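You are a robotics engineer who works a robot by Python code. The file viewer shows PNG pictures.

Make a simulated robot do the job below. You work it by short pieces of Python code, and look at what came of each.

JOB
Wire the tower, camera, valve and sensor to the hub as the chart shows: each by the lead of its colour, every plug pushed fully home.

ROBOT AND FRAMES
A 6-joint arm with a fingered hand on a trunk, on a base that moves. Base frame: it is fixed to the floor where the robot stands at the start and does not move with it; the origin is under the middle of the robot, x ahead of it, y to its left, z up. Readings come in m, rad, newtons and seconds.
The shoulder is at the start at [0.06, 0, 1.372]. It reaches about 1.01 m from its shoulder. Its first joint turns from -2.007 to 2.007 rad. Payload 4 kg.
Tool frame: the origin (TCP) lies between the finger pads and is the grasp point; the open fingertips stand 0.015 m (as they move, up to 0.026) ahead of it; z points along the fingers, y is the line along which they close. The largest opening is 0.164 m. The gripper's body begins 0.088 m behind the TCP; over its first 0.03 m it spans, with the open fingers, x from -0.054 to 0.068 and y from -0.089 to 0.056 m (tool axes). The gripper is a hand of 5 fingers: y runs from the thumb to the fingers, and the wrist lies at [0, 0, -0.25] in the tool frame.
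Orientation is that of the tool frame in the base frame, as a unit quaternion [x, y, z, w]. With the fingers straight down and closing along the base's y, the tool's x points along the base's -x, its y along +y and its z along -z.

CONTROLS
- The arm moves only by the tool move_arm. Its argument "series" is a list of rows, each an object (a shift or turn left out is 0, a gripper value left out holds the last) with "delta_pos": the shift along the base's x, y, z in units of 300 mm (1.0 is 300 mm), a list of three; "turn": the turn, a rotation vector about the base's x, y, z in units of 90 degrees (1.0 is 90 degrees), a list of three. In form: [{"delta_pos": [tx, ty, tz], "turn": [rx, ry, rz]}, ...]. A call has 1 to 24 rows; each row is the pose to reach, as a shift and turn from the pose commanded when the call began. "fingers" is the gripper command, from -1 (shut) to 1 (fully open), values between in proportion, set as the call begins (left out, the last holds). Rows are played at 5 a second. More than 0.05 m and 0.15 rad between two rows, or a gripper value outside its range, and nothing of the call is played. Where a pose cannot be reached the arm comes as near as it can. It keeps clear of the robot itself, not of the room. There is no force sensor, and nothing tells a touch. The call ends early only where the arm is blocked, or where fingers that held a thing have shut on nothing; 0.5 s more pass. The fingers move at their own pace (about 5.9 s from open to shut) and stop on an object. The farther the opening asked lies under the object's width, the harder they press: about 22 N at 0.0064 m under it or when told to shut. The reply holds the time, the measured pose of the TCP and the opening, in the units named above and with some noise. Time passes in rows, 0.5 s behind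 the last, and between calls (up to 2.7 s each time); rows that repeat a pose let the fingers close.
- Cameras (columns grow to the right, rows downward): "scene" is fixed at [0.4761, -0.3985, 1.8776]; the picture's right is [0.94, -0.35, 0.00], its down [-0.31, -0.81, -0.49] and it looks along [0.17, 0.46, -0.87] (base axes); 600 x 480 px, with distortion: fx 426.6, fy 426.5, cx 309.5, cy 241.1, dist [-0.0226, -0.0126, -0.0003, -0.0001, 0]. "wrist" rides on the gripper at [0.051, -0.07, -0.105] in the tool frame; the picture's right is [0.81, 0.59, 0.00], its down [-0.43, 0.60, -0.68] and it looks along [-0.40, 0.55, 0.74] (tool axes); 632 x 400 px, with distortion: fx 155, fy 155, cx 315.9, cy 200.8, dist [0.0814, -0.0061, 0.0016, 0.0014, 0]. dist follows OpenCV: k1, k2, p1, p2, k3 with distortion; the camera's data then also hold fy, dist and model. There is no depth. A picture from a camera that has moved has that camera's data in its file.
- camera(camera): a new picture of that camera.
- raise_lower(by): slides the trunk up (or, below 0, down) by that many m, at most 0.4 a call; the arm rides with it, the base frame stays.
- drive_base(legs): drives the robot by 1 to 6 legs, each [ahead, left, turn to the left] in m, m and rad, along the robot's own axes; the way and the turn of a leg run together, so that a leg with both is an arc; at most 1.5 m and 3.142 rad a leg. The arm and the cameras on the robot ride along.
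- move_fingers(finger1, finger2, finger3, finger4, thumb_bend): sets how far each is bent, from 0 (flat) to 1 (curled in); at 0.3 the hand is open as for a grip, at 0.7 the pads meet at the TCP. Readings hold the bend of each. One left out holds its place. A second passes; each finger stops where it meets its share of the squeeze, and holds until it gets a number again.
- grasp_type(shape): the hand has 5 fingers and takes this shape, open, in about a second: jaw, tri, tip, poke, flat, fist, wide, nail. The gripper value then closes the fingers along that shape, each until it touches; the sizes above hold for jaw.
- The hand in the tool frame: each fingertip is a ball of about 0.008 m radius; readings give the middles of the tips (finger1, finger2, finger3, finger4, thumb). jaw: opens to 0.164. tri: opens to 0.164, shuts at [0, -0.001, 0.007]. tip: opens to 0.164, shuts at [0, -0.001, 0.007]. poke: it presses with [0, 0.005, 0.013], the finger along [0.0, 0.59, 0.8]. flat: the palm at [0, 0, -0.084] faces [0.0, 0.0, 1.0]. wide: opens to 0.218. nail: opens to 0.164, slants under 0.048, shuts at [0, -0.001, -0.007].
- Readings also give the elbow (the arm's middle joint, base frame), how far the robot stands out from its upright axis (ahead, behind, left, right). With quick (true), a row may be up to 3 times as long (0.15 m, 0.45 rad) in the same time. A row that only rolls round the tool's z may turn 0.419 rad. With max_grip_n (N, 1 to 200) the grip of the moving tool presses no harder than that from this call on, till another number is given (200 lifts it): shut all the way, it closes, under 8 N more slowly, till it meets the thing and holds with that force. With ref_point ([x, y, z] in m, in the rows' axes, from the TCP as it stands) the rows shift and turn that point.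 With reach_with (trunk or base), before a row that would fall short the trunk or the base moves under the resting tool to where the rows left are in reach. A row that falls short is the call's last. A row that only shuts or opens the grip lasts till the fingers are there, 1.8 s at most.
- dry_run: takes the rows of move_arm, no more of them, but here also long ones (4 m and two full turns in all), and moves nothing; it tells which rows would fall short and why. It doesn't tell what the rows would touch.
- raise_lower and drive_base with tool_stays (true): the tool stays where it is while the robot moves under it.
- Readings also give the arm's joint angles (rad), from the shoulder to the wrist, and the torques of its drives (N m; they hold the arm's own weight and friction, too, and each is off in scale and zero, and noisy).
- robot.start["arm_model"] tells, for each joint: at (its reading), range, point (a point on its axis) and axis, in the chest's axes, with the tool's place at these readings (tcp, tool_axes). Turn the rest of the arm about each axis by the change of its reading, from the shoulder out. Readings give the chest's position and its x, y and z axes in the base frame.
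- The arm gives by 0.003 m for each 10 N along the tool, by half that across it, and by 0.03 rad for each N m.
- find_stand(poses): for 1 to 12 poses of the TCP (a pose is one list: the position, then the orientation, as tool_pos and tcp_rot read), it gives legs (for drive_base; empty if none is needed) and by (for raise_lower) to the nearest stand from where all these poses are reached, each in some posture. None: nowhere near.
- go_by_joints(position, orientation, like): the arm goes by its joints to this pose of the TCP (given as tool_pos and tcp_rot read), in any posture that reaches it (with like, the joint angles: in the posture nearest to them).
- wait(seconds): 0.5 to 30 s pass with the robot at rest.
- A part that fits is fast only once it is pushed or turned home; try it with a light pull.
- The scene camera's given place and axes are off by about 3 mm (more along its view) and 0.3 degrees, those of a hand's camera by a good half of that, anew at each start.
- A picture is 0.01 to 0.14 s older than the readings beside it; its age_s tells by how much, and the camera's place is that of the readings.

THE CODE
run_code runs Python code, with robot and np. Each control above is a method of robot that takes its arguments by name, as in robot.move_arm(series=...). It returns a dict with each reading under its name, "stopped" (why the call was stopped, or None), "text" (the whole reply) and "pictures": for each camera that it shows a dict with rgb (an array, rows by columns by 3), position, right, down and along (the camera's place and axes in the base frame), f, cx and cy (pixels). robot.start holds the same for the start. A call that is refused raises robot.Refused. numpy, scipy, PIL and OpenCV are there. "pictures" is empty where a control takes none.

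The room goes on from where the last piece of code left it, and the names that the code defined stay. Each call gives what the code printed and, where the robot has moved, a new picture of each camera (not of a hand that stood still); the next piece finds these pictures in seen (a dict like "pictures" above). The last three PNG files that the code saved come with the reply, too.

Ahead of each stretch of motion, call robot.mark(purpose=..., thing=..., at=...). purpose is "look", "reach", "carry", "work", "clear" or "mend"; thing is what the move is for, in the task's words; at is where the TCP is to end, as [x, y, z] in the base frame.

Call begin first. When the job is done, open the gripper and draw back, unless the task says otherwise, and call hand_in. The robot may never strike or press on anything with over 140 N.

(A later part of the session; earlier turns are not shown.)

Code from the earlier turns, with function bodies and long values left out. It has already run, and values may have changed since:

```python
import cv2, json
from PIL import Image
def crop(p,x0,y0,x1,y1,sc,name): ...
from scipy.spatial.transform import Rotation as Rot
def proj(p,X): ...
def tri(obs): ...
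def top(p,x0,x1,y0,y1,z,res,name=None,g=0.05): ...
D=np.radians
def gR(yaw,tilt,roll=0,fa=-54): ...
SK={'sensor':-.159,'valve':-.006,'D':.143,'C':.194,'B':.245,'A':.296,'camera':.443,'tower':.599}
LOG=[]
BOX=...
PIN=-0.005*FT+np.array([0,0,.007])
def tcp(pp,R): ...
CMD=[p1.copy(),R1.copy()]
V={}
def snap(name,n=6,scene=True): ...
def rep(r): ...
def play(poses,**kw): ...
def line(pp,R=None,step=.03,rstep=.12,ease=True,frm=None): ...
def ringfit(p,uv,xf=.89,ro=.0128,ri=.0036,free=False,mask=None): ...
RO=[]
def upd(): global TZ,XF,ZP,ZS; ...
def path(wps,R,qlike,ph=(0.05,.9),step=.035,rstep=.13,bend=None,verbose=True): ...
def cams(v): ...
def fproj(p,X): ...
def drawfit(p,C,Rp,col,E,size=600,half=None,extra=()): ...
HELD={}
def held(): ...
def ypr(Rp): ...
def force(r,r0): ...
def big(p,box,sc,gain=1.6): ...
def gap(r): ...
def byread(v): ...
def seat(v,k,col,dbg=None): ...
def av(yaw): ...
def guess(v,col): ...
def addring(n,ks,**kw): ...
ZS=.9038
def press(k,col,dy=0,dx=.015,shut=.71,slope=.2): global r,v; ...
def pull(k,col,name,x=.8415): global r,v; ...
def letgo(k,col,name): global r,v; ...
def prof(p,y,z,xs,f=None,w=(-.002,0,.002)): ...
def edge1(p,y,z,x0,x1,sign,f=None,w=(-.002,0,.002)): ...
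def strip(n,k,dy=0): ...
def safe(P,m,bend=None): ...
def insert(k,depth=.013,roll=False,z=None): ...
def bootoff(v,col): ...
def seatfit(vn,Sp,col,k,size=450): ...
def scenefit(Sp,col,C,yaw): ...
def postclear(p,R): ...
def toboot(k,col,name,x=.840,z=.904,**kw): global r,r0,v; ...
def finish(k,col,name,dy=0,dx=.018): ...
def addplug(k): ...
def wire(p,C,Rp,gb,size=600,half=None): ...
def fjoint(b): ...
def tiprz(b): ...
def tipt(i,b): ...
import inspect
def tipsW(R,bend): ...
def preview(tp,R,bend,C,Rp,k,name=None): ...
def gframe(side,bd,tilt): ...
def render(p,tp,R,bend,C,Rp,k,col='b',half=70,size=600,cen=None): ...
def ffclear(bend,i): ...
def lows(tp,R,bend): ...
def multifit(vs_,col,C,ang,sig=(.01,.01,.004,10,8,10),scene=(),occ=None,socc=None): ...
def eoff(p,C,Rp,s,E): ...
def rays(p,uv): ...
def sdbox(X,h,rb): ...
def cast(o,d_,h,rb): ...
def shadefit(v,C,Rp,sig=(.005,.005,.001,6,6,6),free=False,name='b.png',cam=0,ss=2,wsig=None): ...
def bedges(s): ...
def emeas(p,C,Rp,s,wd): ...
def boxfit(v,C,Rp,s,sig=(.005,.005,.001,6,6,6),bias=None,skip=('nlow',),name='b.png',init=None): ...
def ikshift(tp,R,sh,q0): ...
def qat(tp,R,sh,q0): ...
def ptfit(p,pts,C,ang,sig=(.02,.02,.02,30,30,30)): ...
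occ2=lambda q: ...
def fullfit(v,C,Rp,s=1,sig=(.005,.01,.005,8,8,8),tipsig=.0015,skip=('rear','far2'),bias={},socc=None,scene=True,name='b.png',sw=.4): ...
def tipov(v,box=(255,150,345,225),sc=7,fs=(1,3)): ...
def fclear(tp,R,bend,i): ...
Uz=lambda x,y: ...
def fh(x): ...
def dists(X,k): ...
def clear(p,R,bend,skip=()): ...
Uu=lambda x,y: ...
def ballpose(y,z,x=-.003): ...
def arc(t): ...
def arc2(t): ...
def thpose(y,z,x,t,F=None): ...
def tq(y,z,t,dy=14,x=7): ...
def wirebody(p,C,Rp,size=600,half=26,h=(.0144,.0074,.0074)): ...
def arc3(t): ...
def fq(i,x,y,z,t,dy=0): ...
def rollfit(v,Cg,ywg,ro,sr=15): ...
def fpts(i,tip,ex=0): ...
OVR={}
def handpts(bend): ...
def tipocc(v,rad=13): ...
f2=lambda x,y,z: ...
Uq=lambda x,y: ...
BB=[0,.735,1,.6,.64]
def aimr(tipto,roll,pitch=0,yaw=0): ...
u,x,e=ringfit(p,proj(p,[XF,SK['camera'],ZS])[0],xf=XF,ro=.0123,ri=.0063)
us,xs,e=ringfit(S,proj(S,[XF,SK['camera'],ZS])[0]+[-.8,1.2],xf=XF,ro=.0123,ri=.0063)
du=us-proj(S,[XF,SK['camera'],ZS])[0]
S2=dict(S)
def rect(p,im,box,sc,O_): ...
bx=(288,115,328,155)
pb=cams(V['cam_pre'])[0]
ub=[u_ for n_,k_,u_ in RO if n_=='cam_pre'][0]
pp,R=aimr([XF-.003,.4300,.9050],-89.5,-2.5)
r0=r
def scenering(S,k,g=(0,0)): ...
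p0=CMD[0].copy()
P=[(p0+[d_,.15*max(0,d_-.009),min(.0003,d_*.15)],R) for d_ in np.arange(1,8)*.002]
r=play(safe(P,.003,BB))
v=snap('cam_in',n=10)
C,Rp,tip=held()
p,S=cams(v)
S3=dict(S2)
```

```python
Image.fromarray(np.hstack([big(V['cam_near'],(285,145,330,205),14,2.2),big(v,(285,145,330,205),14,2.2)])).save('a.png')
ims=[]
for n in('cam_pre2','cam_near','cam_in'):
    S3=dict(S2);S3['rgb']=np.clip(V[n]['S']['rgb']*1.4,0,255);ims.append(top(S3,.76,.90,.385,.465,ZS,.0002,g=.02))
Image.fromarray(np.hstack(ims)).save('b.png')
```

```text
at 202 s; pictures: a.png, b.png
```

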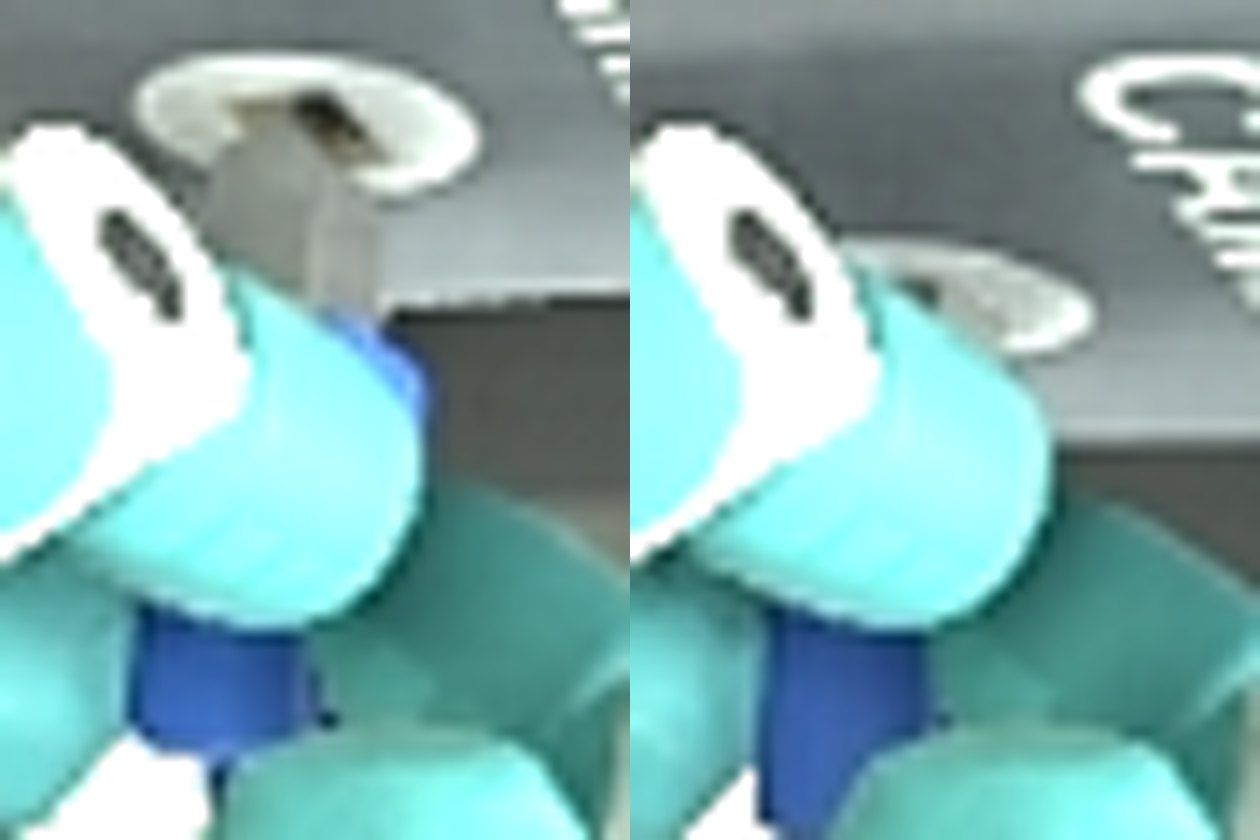

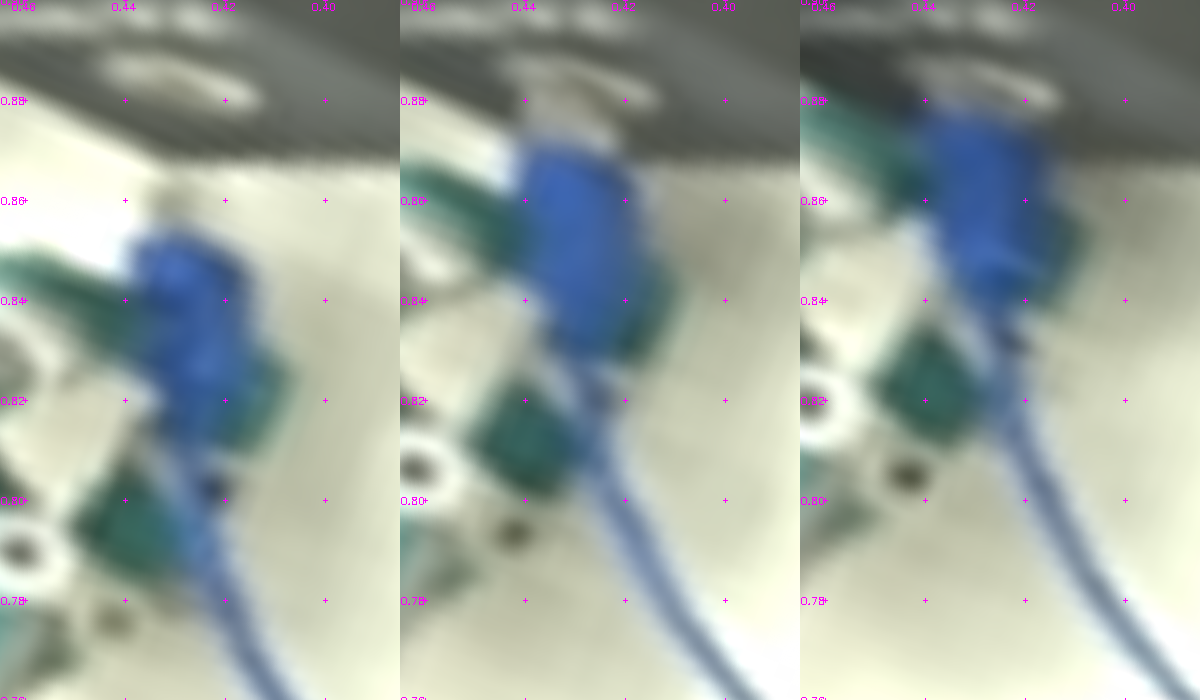

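```python
def about(pt,rv,sh,n):
    o=[]
    for t in np.linspace(0,1,n+1)[1:]:
        Q=Rot.from_rotvec(D(np.array(rv,float))*t).as_matrix();o.append((np.array(pt)+Q@(CMD[0]-pt)+np.array(sh)*t,Q@CMD[1]))
    return o
def views(ns,k='camera',box=(285,145,330,210)):
    Image.fromarray(np.hstack([big(V[n],box,10,2.) for n in ns])).save('a.png');ims=[]
    for n in ns:
        S3=dict(S2);S3['rgb']=np.clip(V[n]['S']['rgb']*1.4,0,255);ims.append(top(S3,.78,.90,SK[k]-.044,SK[k]+.036,ZS,.0002,g=.02))
    Image.fromarray(np.hstack(ims)).save('b.png')
P=about([XF+.001,.4287,.9045],[3,-3,-3],[.0005,.0022,-.0013],4);print(qat(*P[-1],[0,0,0],r['joint angles']),clear(*P[-1],BB)[:3])
r=play(safe(P,.003,BB));print(gap(r),force(r,r0))
v=snap('cam_in2',n=10);views(['cam_near','cam_in','cam_in2'])
```

```text
[-0.75, 1.43, 1.02, 1.67, -1.29, 0.53] [(0.0075, 'camera', 'f5_17'), (0.0166, 'table', 'f4_11'), (0.0273, 'camhead', 'f1_17')]
clearance (0.0075, 'camera', 'f5_17')
t 202.9 stop None pinch [0.8607 0.4349 0.9137] err mm [ 0.6 -1.   1.3] deg [-0.03  0.05  0.1 ] q [-0.75  1.41  1.04  1.67 -1.29  0.54] tq [  0.35 -27.74  -9.21  -1.18  -0.47   0.05] bend [0.0, 0.74, 1.0, 0.58, 0.65] chest z 1.2617
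(0.0292, array([-0.0012,  0.0011,  0.0014]), array([-0.0272, -0.0057,  0.0128])) [ 3.9557  1.1655 -1.0149]
at 203 s; pictures: scene, wrist, a.png, b.png
```

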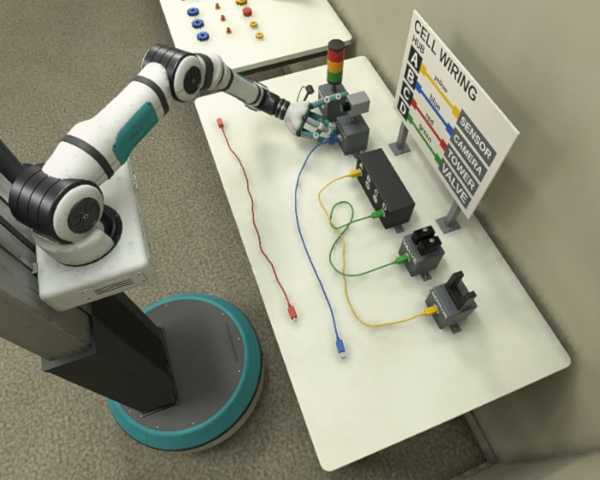

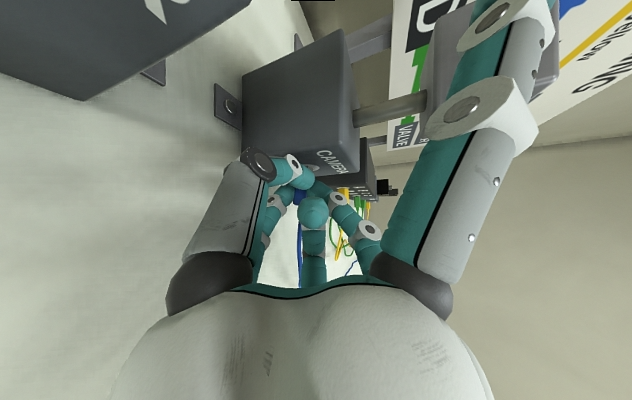

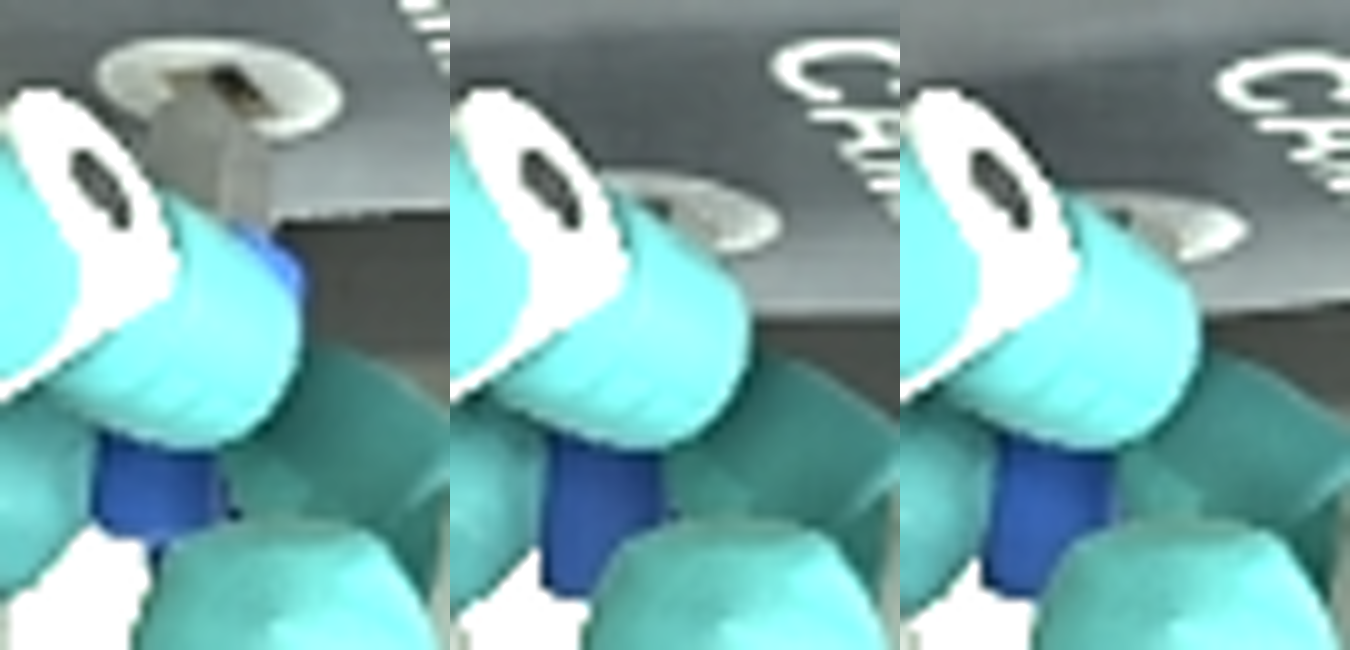

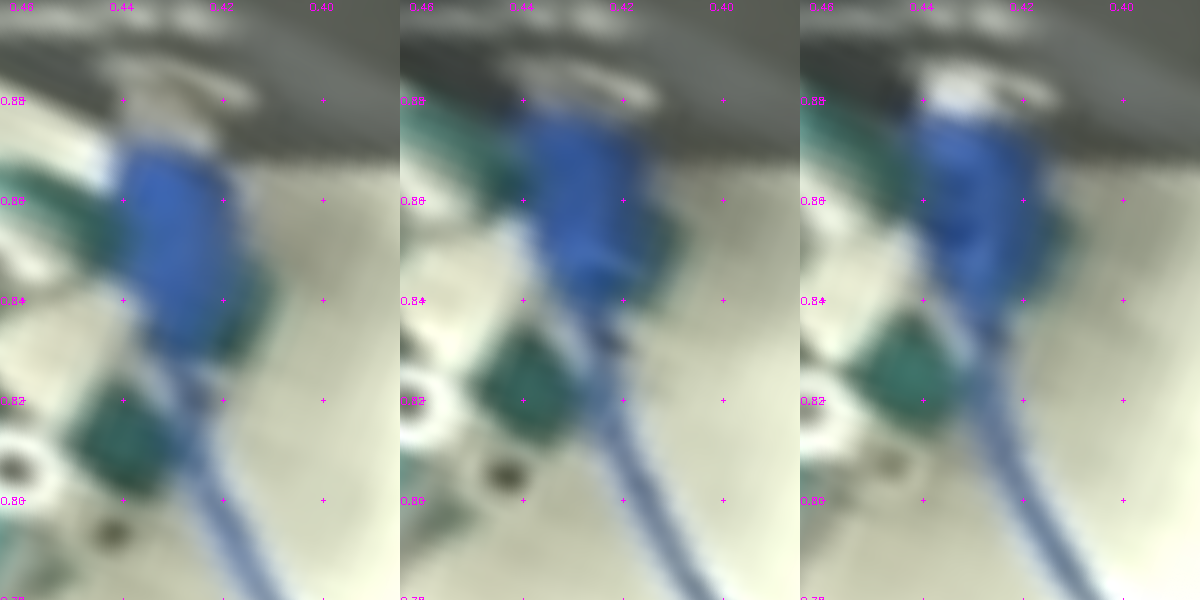

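```python
import inspect
v=snap('cam_in3')
from PIL import Image
w_,s_=cams(v)
Image.fromarray(w_['rgb'].astype(np.uint8)).resize((1264,800),Image.LANCZOS).save('w.png')
Image.fromarray(s_['rgb'].astype(np.uint8)).resize((1200,960),Image.LANCZOS).save('s.png')
views(['cam_near','cam_in','cam_in3'],'camera')
```

```text
at 203 s; pictures: s.png, a.png, b.png
```

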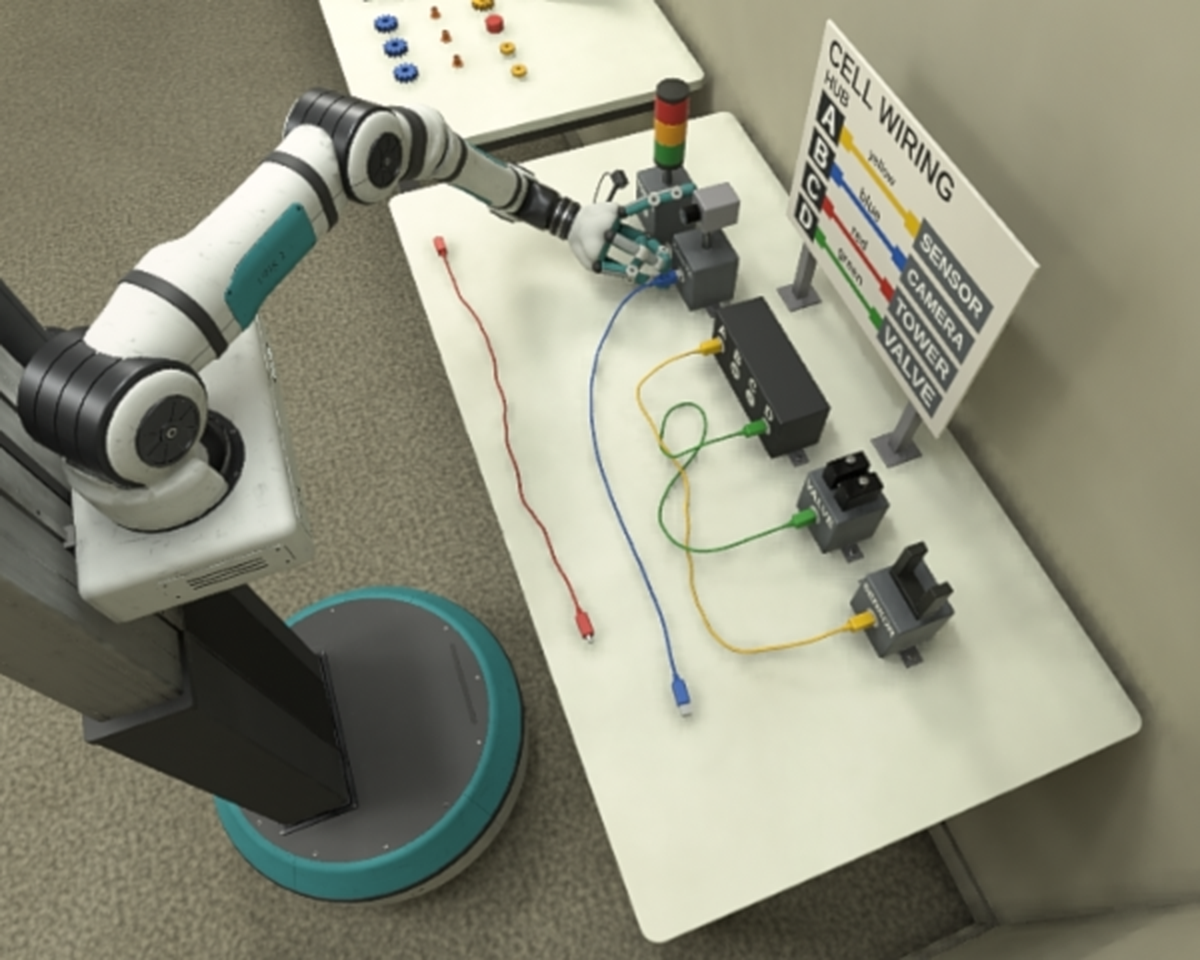

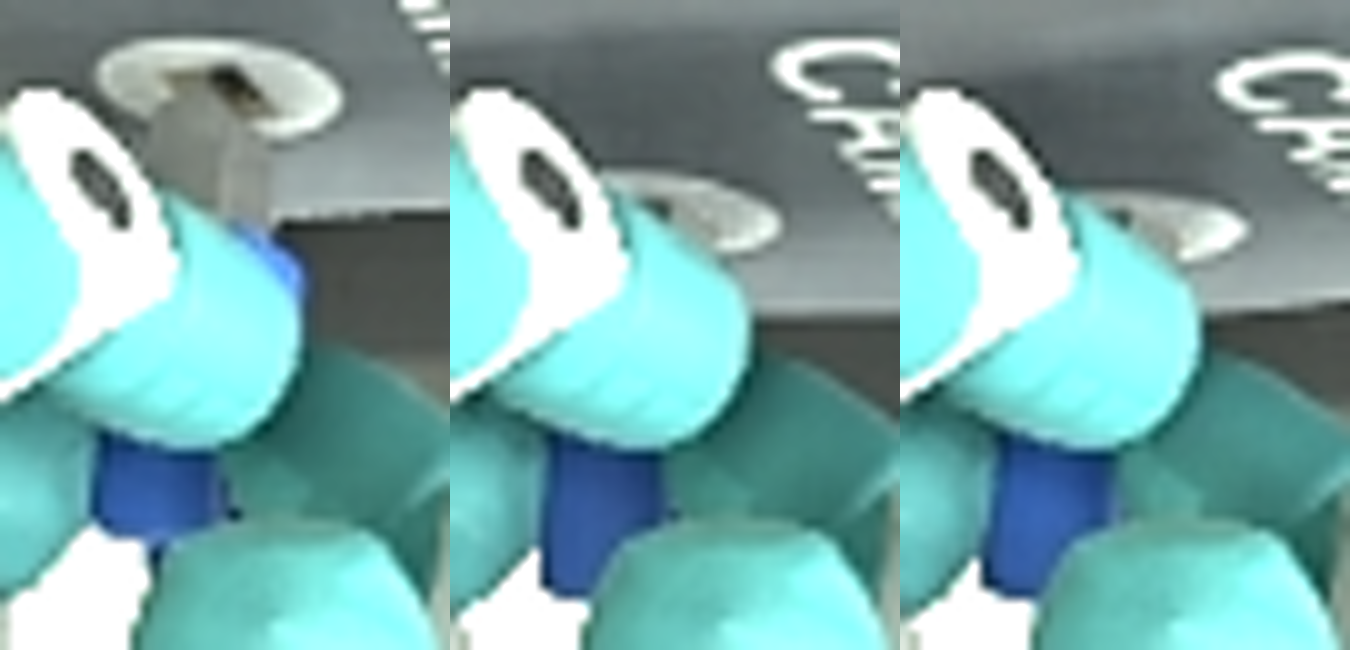

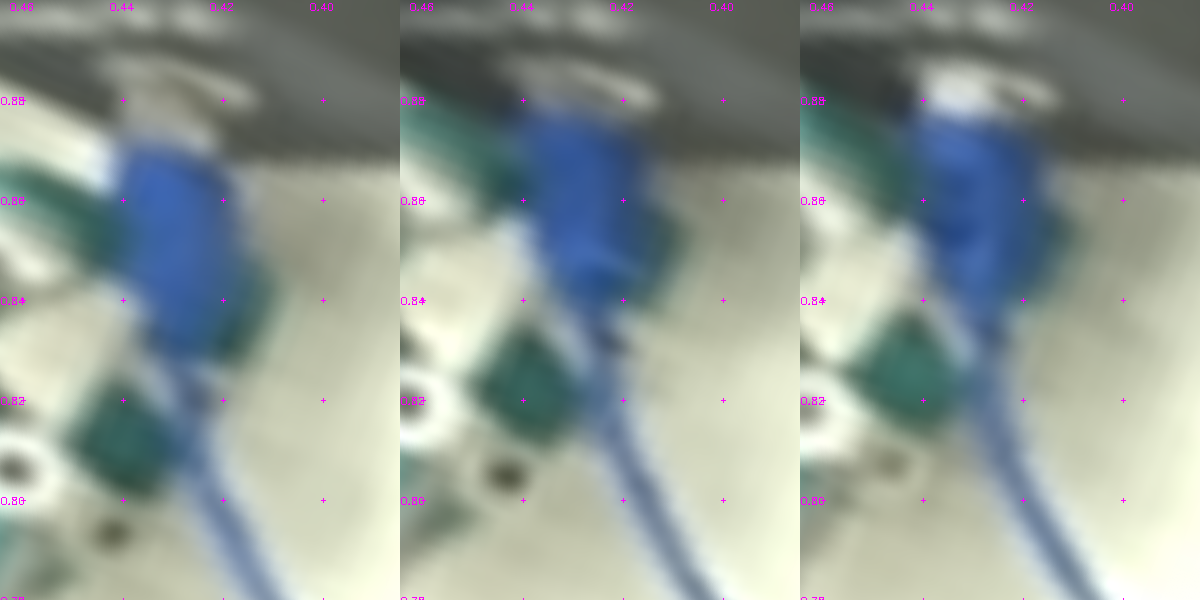

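View /tmp/w.png

```text
The path /tmp/w.png does not exist. Please provide a valid path.
```

```python
import os;print(os.getcwd())
Image.fromarray(np.clip(w_['rgb']*1.4,0,255).astype(np.uint8)).resize((1264,800),Image.LANCZOS).save('w.png')
crop(s_,310,110,380,165,16,'s.png')
crop(s_,320,325,365,370,16,'n.png')
for r_ in LOG[-8:]:
    print(r_['time'],r_['bend'],np.round(r_['fingertips'],4).tolist(),r_['joint torques'])
print(LOG[-1]['text'])
print(HELD,held(),PIN)
```

```text
/workdir/runs/start0
190.0 [0.0, 0.67, 1.0, 0.6, 0.65] [[0.1113, -0.0359, -0.0102], [0.0076, 0.0117, 0.0065], [0.0121, -0.0164, -0.0478], [-0.027, -0.0087, 0.0074], [0.0, -0.0159, 0.0017]] [-0.26, -22.46, 0.63, -5.86, 0.35, 0.99, -0.02]
191.4 [0.0, 0.67, 1.0, 0.6, 0.65] [[0.1113, -0.0359, -0.0102], [0.0076, 0.0117, 0.0065], [0.0121, -0.0164, -0.0478], [-0.027, -0.0087, 0.0074], [0.0, -0.0139, 0.0003]] [0.21, -22.65, 0.6, -6.01, 0.21, 1.03, 0.04]
192.6 [0.0, 0.72, 1.0, 0.6, 0.65] [[0.1113, -0.0359, -0.0102], [0.0029, 0.0015, 0.0036], [0.0121, -0.0164, -0.0478], [-0.0236, -0.008, 0.0126], [0.0, -0.0139, 0.0003]] [-0.14, -21.76, 0.87, -5.85, 0.2, 0.97, -0.02]
193.9 [0.0, 0.74, 1.0, 0.59, 0.65] [[0.1113, -0.0359, -0.0102], [0.0016, 0.0004, 0.0024], [0.0121, -0.0164, -0.0478], [-0.0254, -0.007, 0.0127], [0.0, -0.0139, 0.0003]] [-0.15, -23.11, 0.68, -6.25, 0.2, 1.17, 0.01]
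198.0 [0.0, 0.74, 1.0, 0.59, 0.65] [[0.1113, -0.0359, -0.0102], [0.0004, 0.0008, 0.0021], [0.0121, -0.0164, -0.0478], [-0.0254, -0.007, 0.0127], [0.0, -0.0139, 0.0003]] [0.02, -26.57, 0.69, -8.2, -0.76, -0.95, 0.06]
199.4 [0.0, 0.74, 1.0, 0.59, 0.65] [[0.1113, -0.0359, -0.0102], [0.0004, 0.0008, 0.0021], [0.0121, -0.0164, -0.0478], [-0.0254, -0.007, 0.0127], [0.0, -0.0139, 0.0003]] [-0.01, -27.61, 0.64, -7.58, -0.65, -1.09, 0.07]
201.2 [0.0, 0.74, 1.0, 0.58, 0.65] [[0.1113, -0.0359, -0.0102], [-0.0012, 0.0011, 0.0014], [0.0121, -0.0164, -0.0478], [-0.0257, -0.0065, 0.0132], [0.0, -0.0139, 0.0003]] [1.26, -27.69, 0.62, -9.35, -1.31, -0.83, 0.06]
202.9 [0.0, 0.74, 1.0, 0.58, 0.65] [[0.1113, -0.0359, -0.0102], [-0.0012, 0.0011, 0.0014], [0.0121, -0.0164, -0.0478], [-0.0272, -0.0057, 0.0128], [0.0, -0.0139, 0.0003]] [0.35, -27.74, 0.67, -9.21, -1.18, -0.47, 0.05]
time: 202.9
tool_pos: [0.8596, 0.4416, 0.9184]
tcp_rot: [0.784, -0.154, 0.523, 0.296]
gripper_width: 0.0992
shape: fingers
bend: [0.0, 0.74, 1.0, 0.58, 0.65]
fingertips: [[0.1113, -0.0359, -0.0102], [-0.0012, 0.0011, 0.0014], [0.0121, -0.0164, -0.0478], [-0.0272, -0.0057, 0.0128], [0.0, -0.0139, 0.0003]]
joint angles: [-0.754, 1.414, 0.0, 1.044, 1.669, -1.286, 0.538]
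joint torques: [0.35, -27.74, 0.67, -9.21, -1.18, -0.47, 0.05]
elbow: [0.4703, 0.4007, 1.2784]
joints allow a turn about the tool's z of: [2.443, -3.491]
trunk travel left (down, up): [-0.79, 0.2]
robot x, y, heading: [0.1517, 0.1591, -0.003]
stands out: [0.779, 0.311, 0.507, 0.308]
chest position: [0.1483, 0.1614, 1.2617]
chest axes: [[1.0, -0.0013, -0.0013], [0.0013, 1.0, -0.0025], [0.0013, 0.0025, 1.0]]
{'C': array([-0.0089, -0.0015,  0.015 ]), 'R': array([[ 0.4073, -0.9018,  0.1442],
       [-0.5101, -0.3557, -0.7831],
       [ 0.7575,  0.2454, -0.6049]]), 'L': np.float64(0.0283), 'col': 'b'} (array([0.8672, 0.4338, 0.9044]), array([[ 0.9987,  0.0106,  0.0508],
       [-0.0514,  0.0619,  0.9968],
       [ 0.0074, -0.998 ,  0.0624]]), array([0.8955, 0.4324, 0.9046])) [-0.0029  0.004   0.007 ]
at 203 s; pictures: w.png, s.png, n.png
```

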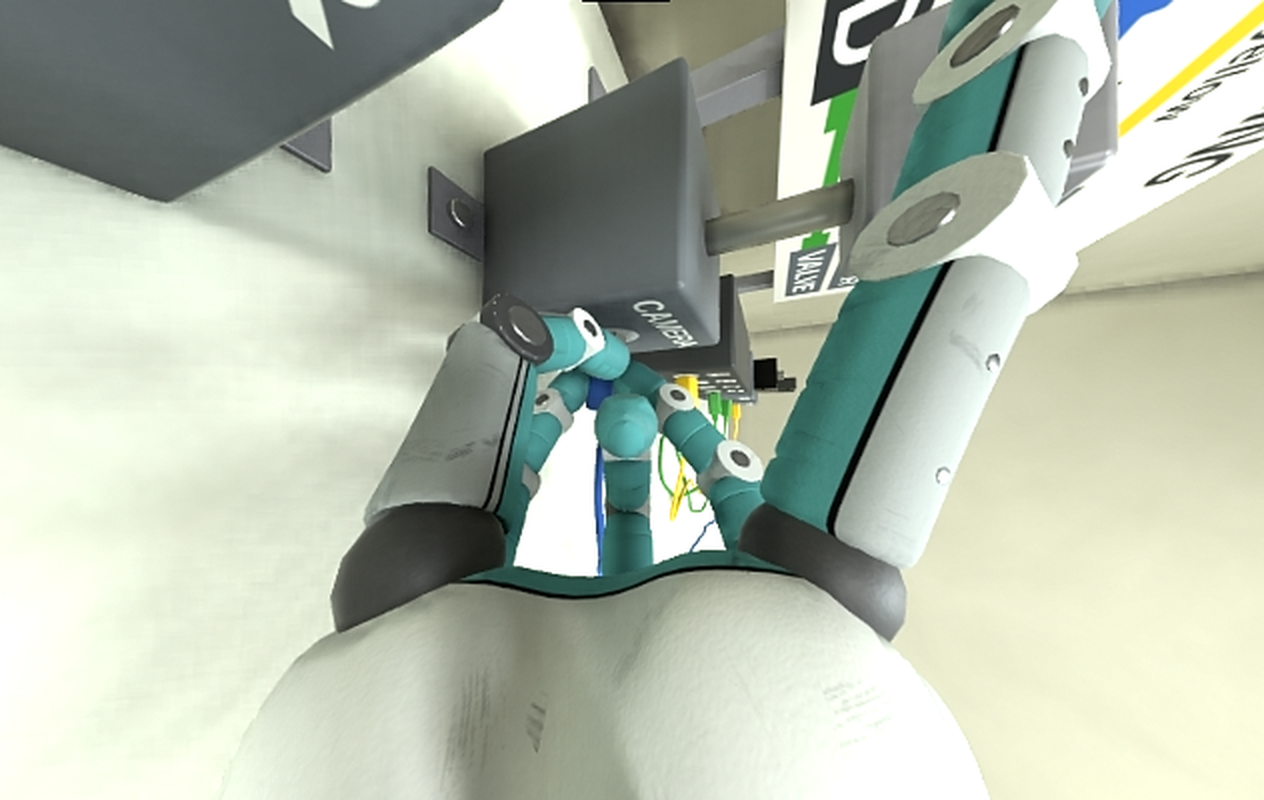

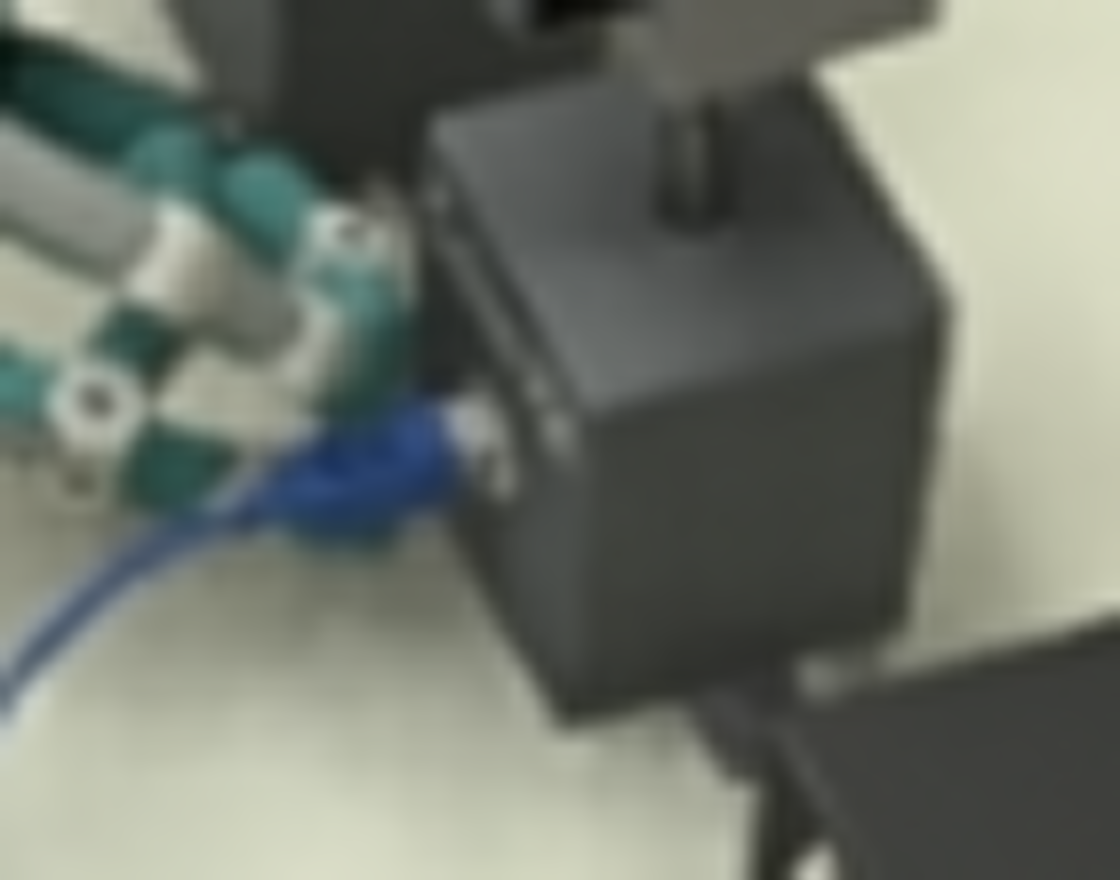

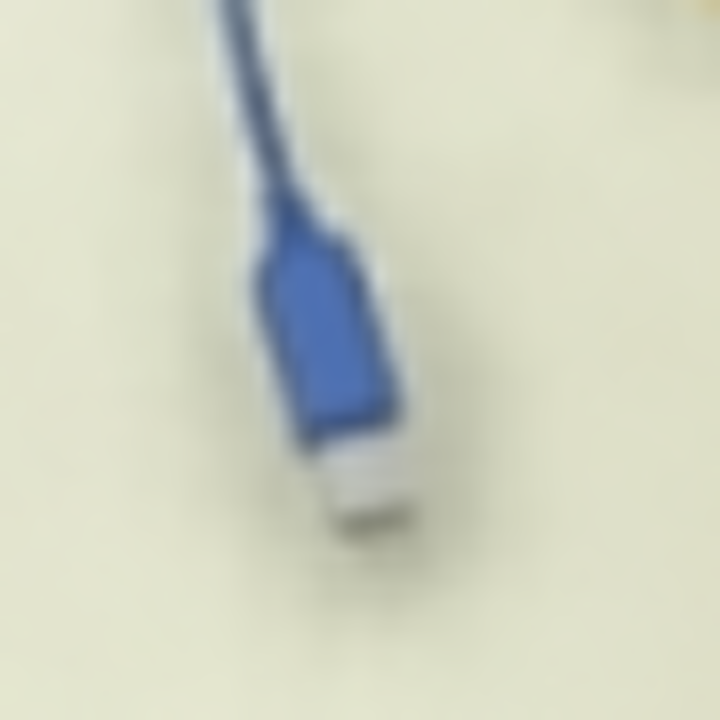

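```python
O=np.array([XF,.4285,.9045])
for n in ['cam_near','cam_in','cam_in2','cam_in3']:
    v=V[n];vr=byread(v)
    print(n,'cmd',np.round(HELD['R'].T@(v['R'].T@(O-v['tp'])-HELD['C'])*1e3,1),'read',np.round(HELD['R'].T@(vr['R'].T@(O-vr['tp'])-HELD['C'])*1e3,1))
v=snap('cam_in3',n=16)
Image.fromarray(np.hstack([big(V[n],(290,145,325,180),20,1.7) for n in ['cam_near','cam_in3']])).save('a.png')
```

```text
cam_near cmd [31.3  0.4 -1.5] read [32.1  0.1 -0.6]
cam_in cmd [17.3  1.3 -2.3] read [19.1  3.4 -2.5]
cam_in2 cmd [17.  -0.2 -4.4] read [16.3  1.1 -3.6]
cam_in3 cmd [17.  -0.2 -4.4] read [16.3  1.1 -3.6]
at 203 s; pictures: a.png
```

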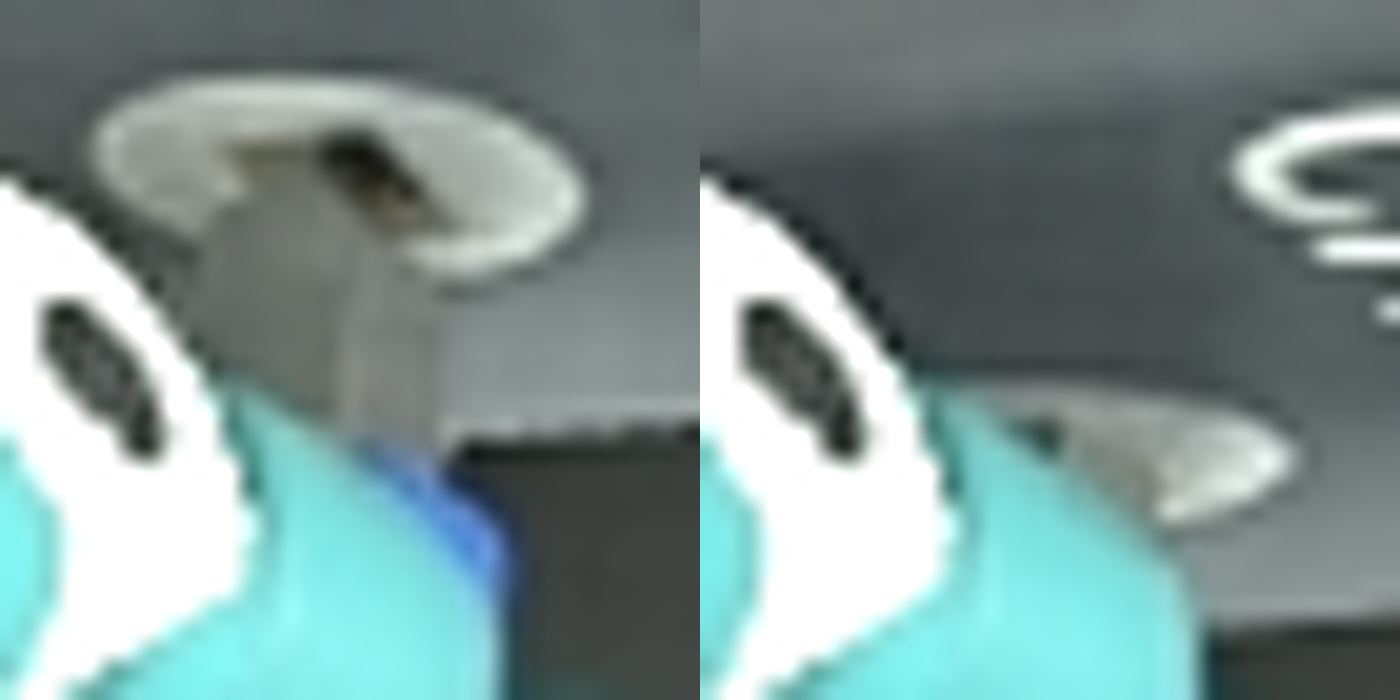

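```python
W=lambda t:np.round((CMD[0]+CMD[1]@t-O)*1e3,1)
ft=np.array(LOG[-1]['fingertips'])
print('now f2',W(ft[1]),'f4',W(ft[3]),'th',W(ft[4]))
for b in(.62,.6,.59,.58,.57,.56,.55): print('f4',b,W(tipt(3,b)),[c for c in clear(CMD[0],CMD[1],[0,.725,1,b,.64])][:3],np.round((CMD[0]+fpts(3,tipt(3,b))[:,:3]@CMD[1].T)[:,2].min()-.859-.0105,4))
for b in(.725,.7,.68,.65,.622): print('f2',b,W(tipt(1,b)))
for b in(.6,.55,.5,.4,.3,0): print('th',b,W(tipt(4,b)))
print(np.round((CMD[0]+fpts(3,tipt(3,.57))[:,:3]@CMD[1].T-O)*1e3))
print(BOX)
```

```text
now f2 [-25.   12.3  11.5] f4 [-23.4   8.7 -17.4] th [-17.   24.7   8.4]
f4 0.62 [-25.   14.  -12.7] [(0.0075, 'camera', 'f5_17'), (0.0166, 'table', 'f4_11'), (0.0273, 'camhead', 'f1_17')] 0.0107
f4 0.6 [-25.9  14.8 -16.7] [(0.0075, 'camera', 'f5_17'), (0.0166, 'table', 'f4_11'), (0.0273, 'camhead', 'f1_17')] 0.0082
f4 0.59 [-26.3  15.1 -18.7] [(0.0075, 'camera', 'f5_17'), (0.0166, 'table', 'f4_11'), (0.0273, 'camhead', 'f1_17')] 0.0067
f4 0.58 [-26.8  15.5 -20.6] [(0.0075, 'camera', 'f5_17'), (0.0166, 'table', 'f4_11'), (0.0273, 'camhead', 'f1_17')] 0.0051
f4 0.57 [-27.2  15.8 -22.6] [(0.0075, 'camera', 'f5_17'), (0.0166, 'table', 'f4_11'), (0.0273, 'camhead', 'f1_17')] 0.0034
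f4 0.56 [-27.7  16.2 -24.6] [(0.0075, 'camera', 'f5_17'), (0.0166, 'table', 'f4_11'), (0.0273, 'camhead', 'f1_17')] 0.0018
f4 0.55 [-28.1  16.6 -26.5] [(0.0075, 'camera', 'f5_17'), (0.0166, 'table', 'f4_11'), (0.0273, 'camhead', 'f1_17')] 0.0003
f2 0.725 [-22.7   9.7  14.2]
f2 0.7 [-21.5   5.   16.9]
f2 0.68 [-22.3   2.6  20.1]
f2 0.65 [-23.6  -1.   24.9]
f2 0.622 [-24.8  -4.4  29.4]
th 0.6 [-4.  31.9  2.1]
th 0.55 [ 1.6 39.8 -1. ]
th 0.5 [ 7.3 47.8 -4.1]
th 0.4 [ 18.6  63.7 -10.3]
th 0.3 [ 30.   79.6 -16.5]
th 0 [ 31.6 113.3 -19.7]
[[-110.   87.    1.]
 [-103.   81.   -5.]
 [ -96.   75.  -11.]
 [ -88.   68.  -18.]
 [ -81.   62.  -24.]
 [ -74.   55.  -30.]
 [ -74.   55.  -30.]
 [ -68.   51.  -30.]
 [ -63.   46.  -31.]
 [ -58.   42.  -31.]
 [ -52.   37.  -31.]
 [ -47.   33.  -32.]
 [ -47.   33.  -32.]
 [ -43.   29.  -30.]
 [ -39.   26.  -28.]
 [ -35.   23.  -26.]
 [ -31.   19.  -24.]
 [ -27.   16.  -23.]]
{'hub': ([np.float64(0.883926179620128), np.float64(0.10078740734845906), 0.8], [np.float64(0.9639261796201279), np.float64(0.3171060949464294), 0.948]), 'camhead': ([np.float64(0.900926179620128), np.float64(0.4066520544480903), np.float64(0.9984005219796878)], [np.float64(0.9559261796201279), np.float64(0.45065205444809037), np.float64(1.0484005219796877)]), 'lens': ([np.float64(0.876926179620128), np.float64(0.41365205444809033), np.float64(1.0064005219796877)], [np.float64(0.913926179620128), np.float64(0.44365205444809036), np.float64(1.0414005219796878)]), 'lamp': ([np.float64(0.897926179620128), np.float64(0.5554304216995476), np.float64(0.9684005219796877)], [np.float64(0.9439261796201279), np.float64(0.6014304216995476), np.float64(1.1184005219796878)]), 'vtop': ([np.float64(0.900926179620128), np.float64(-0.04606282866040147), 0.9], [np.float64(0.9539261796201279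), np.float64(0.023937171339598537), np.float64(0.9854005219796877)]), 'stop': ([np.float64(0.916926179620128), np.float64(-0.19697161067670413), 0.9], [np.float64(0.9439261796201279), np.float64(-0.12497161067670412), np.float64(1.0154005219796878)]), 'chart': ([1.04, 0, 0.8], [1.07, 0.43, 1.29]), 'table': ([0.504, -0.39, 0.7], [1.144, 0.81, np.float64(0.8584005219796877)]), 'sensor': ([np.float64(0.883926179620128), np.float64(-0.20197161067670413), 0.8], [np.float64(0.9639261796201279), np.float64(-0.11997161067670412), 0.948]), 'valve': ([np.float64(0.883926179620128), np.float64(-0.05206282866040147), 0.8], [np.float64(0.9639261796201279), np.float64(0.029937171339598535), 0.948]), 'camera': ([np.float64(0.883926179620128), np.float64(0.38765205444809037), 0.8], [np.float64(0.9639261796201279), np.float64(0.46965205444809033), 0.948]), 'tower': ([np.float64(0.883926179620128), np.float64(0.5374304216995476), 0.8], [np.float64(0.9639261796201279), np.float64(0.6194304216995477), 0.948]), 'post': ([0.913, np.float64(0.41965205444809034), 0.9], [0.933, np.float64(0.43765205444809036), 1.0]), 'tpost': ([0.913, np.float64(0.5694304216995476), 0.9], [0.933, np.float64(0.5874304216995476), 1.0]), 'plugD': ([np.float64(0.843926179620128), np.float64(0.12478740734845907), 0.8948], [np.float64(0.883926179620128), np.float64(0.14278740734845907), 0.9128000000000001]), 'plugvalve': ([np.float64(0.843926179620128), -0.0207, 0.8948], [np.float64(0.883926179620128), -0.002700000000000001, 0.9128000000000001]), 'plugsensor': ([np.float64(0.843926179620128), -0.1703, 0.8948], [np.float64(0.883926179620128), -0.1523, 0.9128000000000001]), 'plugA': ([np.float64(0.843926179620128), 0.27449999999999997, 0.8948], [np.float64(0.883926179620128), 0.2925, 0.9128000000000001])}
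at 203 s; pictures: none, as the robot has not moved
```

```python
robot.mark(purpose='work',thing='press the blue plug home in the camera',at=tcp([.855,SK['camera'],.904],gR(0,45)).tolist())
r=robot.move_fingers(finger4=.585);rep(r);print(r['fingertips'],force(r,r0))
OVR.pop(3)
v=snap('cam_rel',n=8);views(['cam_in3','cam_rel'])
```

```text
t 204.1 stop None pinch [0.8607 0.4349 0.9137] err mm [ 1.2 -0.9  1.1] deg [ 0.04 -0.06  0.2 ] q [-0.75  1.41  1.04  1.67 -1.28  0.54] tq [ -0.07 -27.45  -8.27  -0.75  -0.99   0.02] bend [0.0, 0.72, 1.0, 0.55, 0.65] chest z 1.2617
[[0.1113, -0.0359, -0.0102], [0.003, 0.0035, 0.0043], [0.0121, -0.0164, -0.0478], [-0.0343, -0.0112, 0.0099], [0.0, -0.0139, 0.0003]] [ 0.6377  0.3642 -0.0602]
at 204 s; pictures: scene, wrist, a.png, b.png
```

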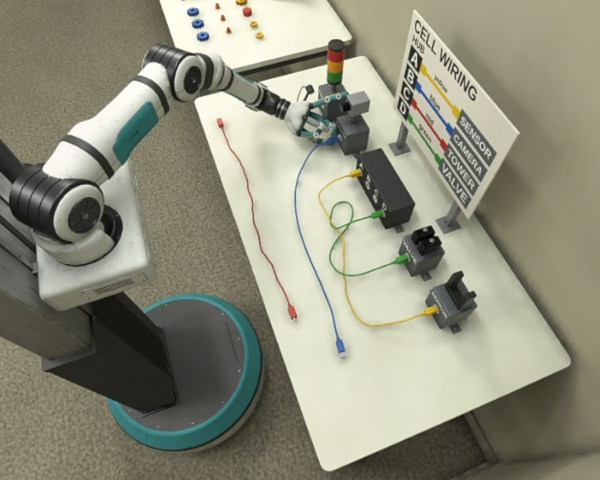

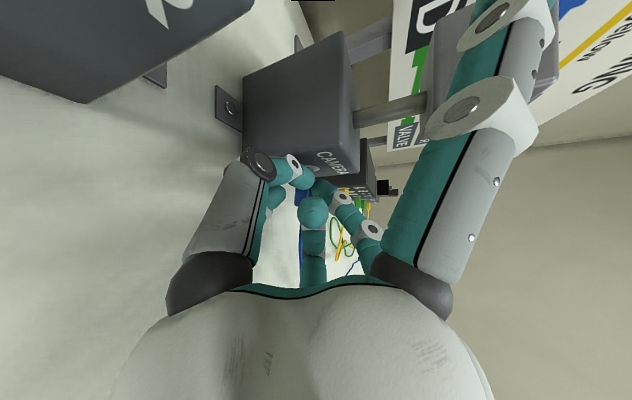

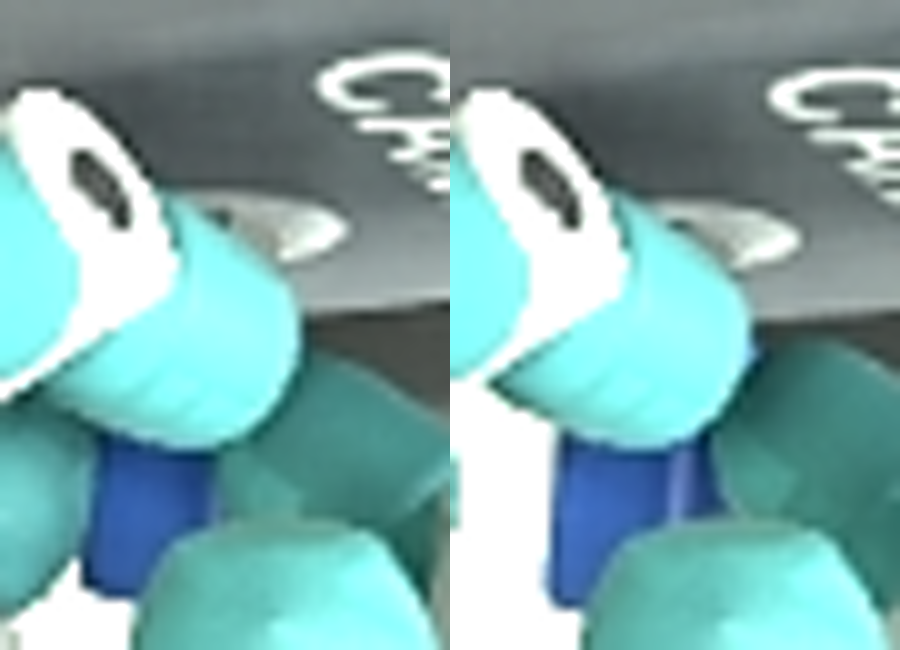

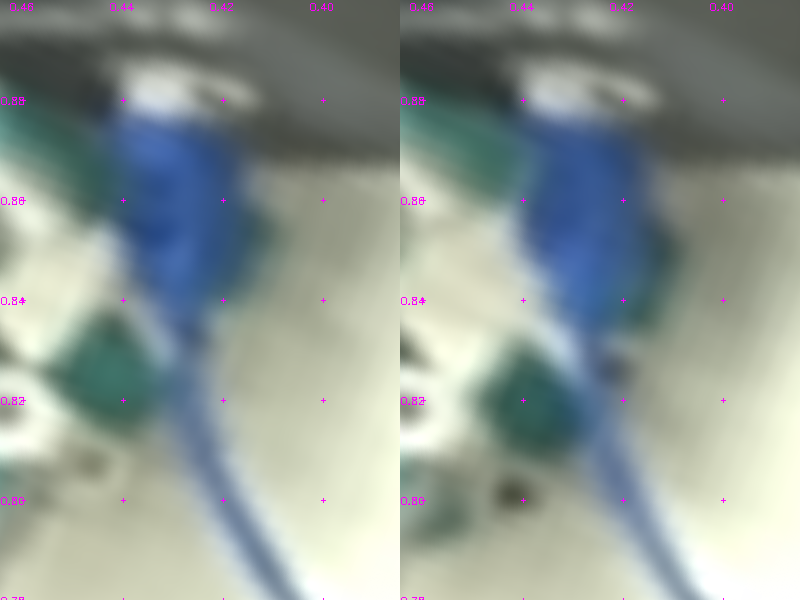

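```python
OVR[3]=fpts(3,np.array(LOG[-1]['fingertips'][3]))
BOX['plugcamera']=([.846,.4205,.8965],[.878,.4365,.9125]);BOX['cab']=([.79,.42,.885],[.846,.433,.909])
P=path([[.857,.449,.921],[.843,.45,.94],[.818,.4287,.944]],gR(0,45),[-.45,1,0,1.7,1,-.45,1.9],ph=(.15,.95),step=.02)
for p_,R_ in P: print([fclear(p_,R_,LOG[-1]['bend'],i)[0] for i in(0,1,3,4)])
sv=dict(OVR);OVR.clear()
for b in(.6,.5,.4,.3,.2,.1,0): print(b,fclear(*P[-1],[0,.622,1,.622,b],4)[:2])
```

```text
[0.858 0.447 0.918] yaw 3 pitch 1 [-0.77  1.4   1.06  1.66 -1.26  0.57] (0.0093, 'plugcamera', 'f2_17') 0.0101
[0.856 0.449 0.923] yaw 7 pitch 3 [-0.76  1.31  1.21  1.58 -1.17  0.73] (0.0136, 'plugcamera', 'f2_17') 0.017
[0.853 0.45  0.929] yaw 9 pitch 5 [-0.75  1.22  1.35  1.52 -1.07  0.88] (0.0179, 'camera', 'f5_17') 0.026
[0.849 0.45  0.934] yaw 9 pitch 6 [-0.73  1.14  1.45  1.45 -0.98  1.03] (0.0106, 'camhead', 'f1_17') 0.0356
[0.846 0.45  0.938] yaw 9 pitch 7 [-0.71  1.08  1.54  1.39 -0.89  1.17] (0.0044, 'camhead', 'f1_17') 0.0445
[0.842 0.45  0.94 ] yaw 9 pitch 7 [-0.69  1.02  1.61  1.33 -0.81  1.31] (0.0059, 'camhead', 'f1_17') 0.0504
[0.839 0.449 0.941] yaw 7 pitch 7 [-0.66  0.98  1.67  1.26 -0.72  1.45] (0.006, 'camhead', 'f1_17') 0.0551
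[0.835 0.446 0.942] yaw 6 pitch 6 [-0.64  0.93  1.72  1.2  -0.64  1.59] (0.0065, 'camhead', 'f1_17') 0.0599
[0.83  0.442 0.943] yaw 4 pitch 4 [-0.61  0.89  1.76  1.14 -0.55  1.72] (0.0155, 'camhead', 'f1_17') 0.0646
[0.825 0.437 0.944] yaw 1 pitch 2 [-0.57  0.86  1.8   1.09 -0.48  1.85] (0.0312, 'cab', 'f2_17') 0.0688
[0.818 0.429 0.944] yaw -0 pitch 0 [-0.56  0.83  1.83  1.06 -0.44  1.91] (0.0313, 'cab', 'f2_17') 0.0707
11 rows; end [-0.56  0.83  1.83  1.06 -0.44  1.91] min clear (0.0044, 'camhead', 'f1_17') (0.0101, 'table', 'f4_11')
[(0.0385, 'camhead', 17), (0.0093, 'plugcamera', 17), (0.0101, 'table', 11), (0.0103, 'camera', 17)]
[(0.0322, 'camhead', 17), (0.0136, 'plugcamera', 17), (0.017, 'table', 11), (0.0139, 'camera', 17)]
[(0.0217, 'camhead', 17), (0.0181, 'plugcamera', 17), (0.0206, 'plugcamera', 17), (0.0179, 'camera', 17)]
[(0.0106, 'camhead', 17), (0.0227, 'plugcamera', 17), (0.0246, 'plugcamera', 17), (0.0218, 'camera', 17)]
[(0.0044, 'camhead', 17), (0.0261, 'plugcamera', 17), (0.0283, 'plugcamera', 17), (0.0256, 'camera', 17)]
[(0.0042, 'lens', 15), (0.0278, 'plugcamera', 17), (0.0322, 'plugcamera', 17), (0.029, 'camera', 17)]
[(0.0023, 'lens', 16), (0.0285, 'plugcamera', 17), (0.0354, 'plugcamera', 17), (0.0324, 'camera', 17)]
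[(-0.0005, 'lens', 15), (0.0293, 'plugcamera', 17), (0.0375, 'plugcamera', 17), (0.0361, 'camera', 17)]
[(0.0121, 'lens', 14), (0.0306, 'plugcamera', 17), (0.0387, 'plugcamera', 17), (0.0401, 'camera', 17)]
[(0.0283, 'lens', 11), (0.0312, 'cab', 17), (0.0376, 'cab', 17), (0.0409, 'plugcamera', 17)]
[(0.0421, 'lens', 11), (0.0313, 'cab', 17), (0.033, 'cab', 17), (0.0419, 'cab', 17)]
0.6 [(0.0393, 'lens', 11), (0.0407, 'camera', 17)]
0.5 [(0.0328, 'lens', 14), (0.0361, 'camera', 17)]
0.4 [(0.0272, 'lens', 16), (0.0373, 'camera', 17)]
0.3 [(0.0295, 'lens', 16), (0.0342, 'camhead', 17)]
0.2 [(0.0359, 'lens', 15), (0.0386, 'camhead', 17)]
0.1 [(0.0413, 'lens', 11), (0.044, 'camhead', 17)]
0 [(0.0422, 'lens', 11), (0.0457, 'camhead', 17)]
at 204 s; pictures: none, as the robot has not moved
```

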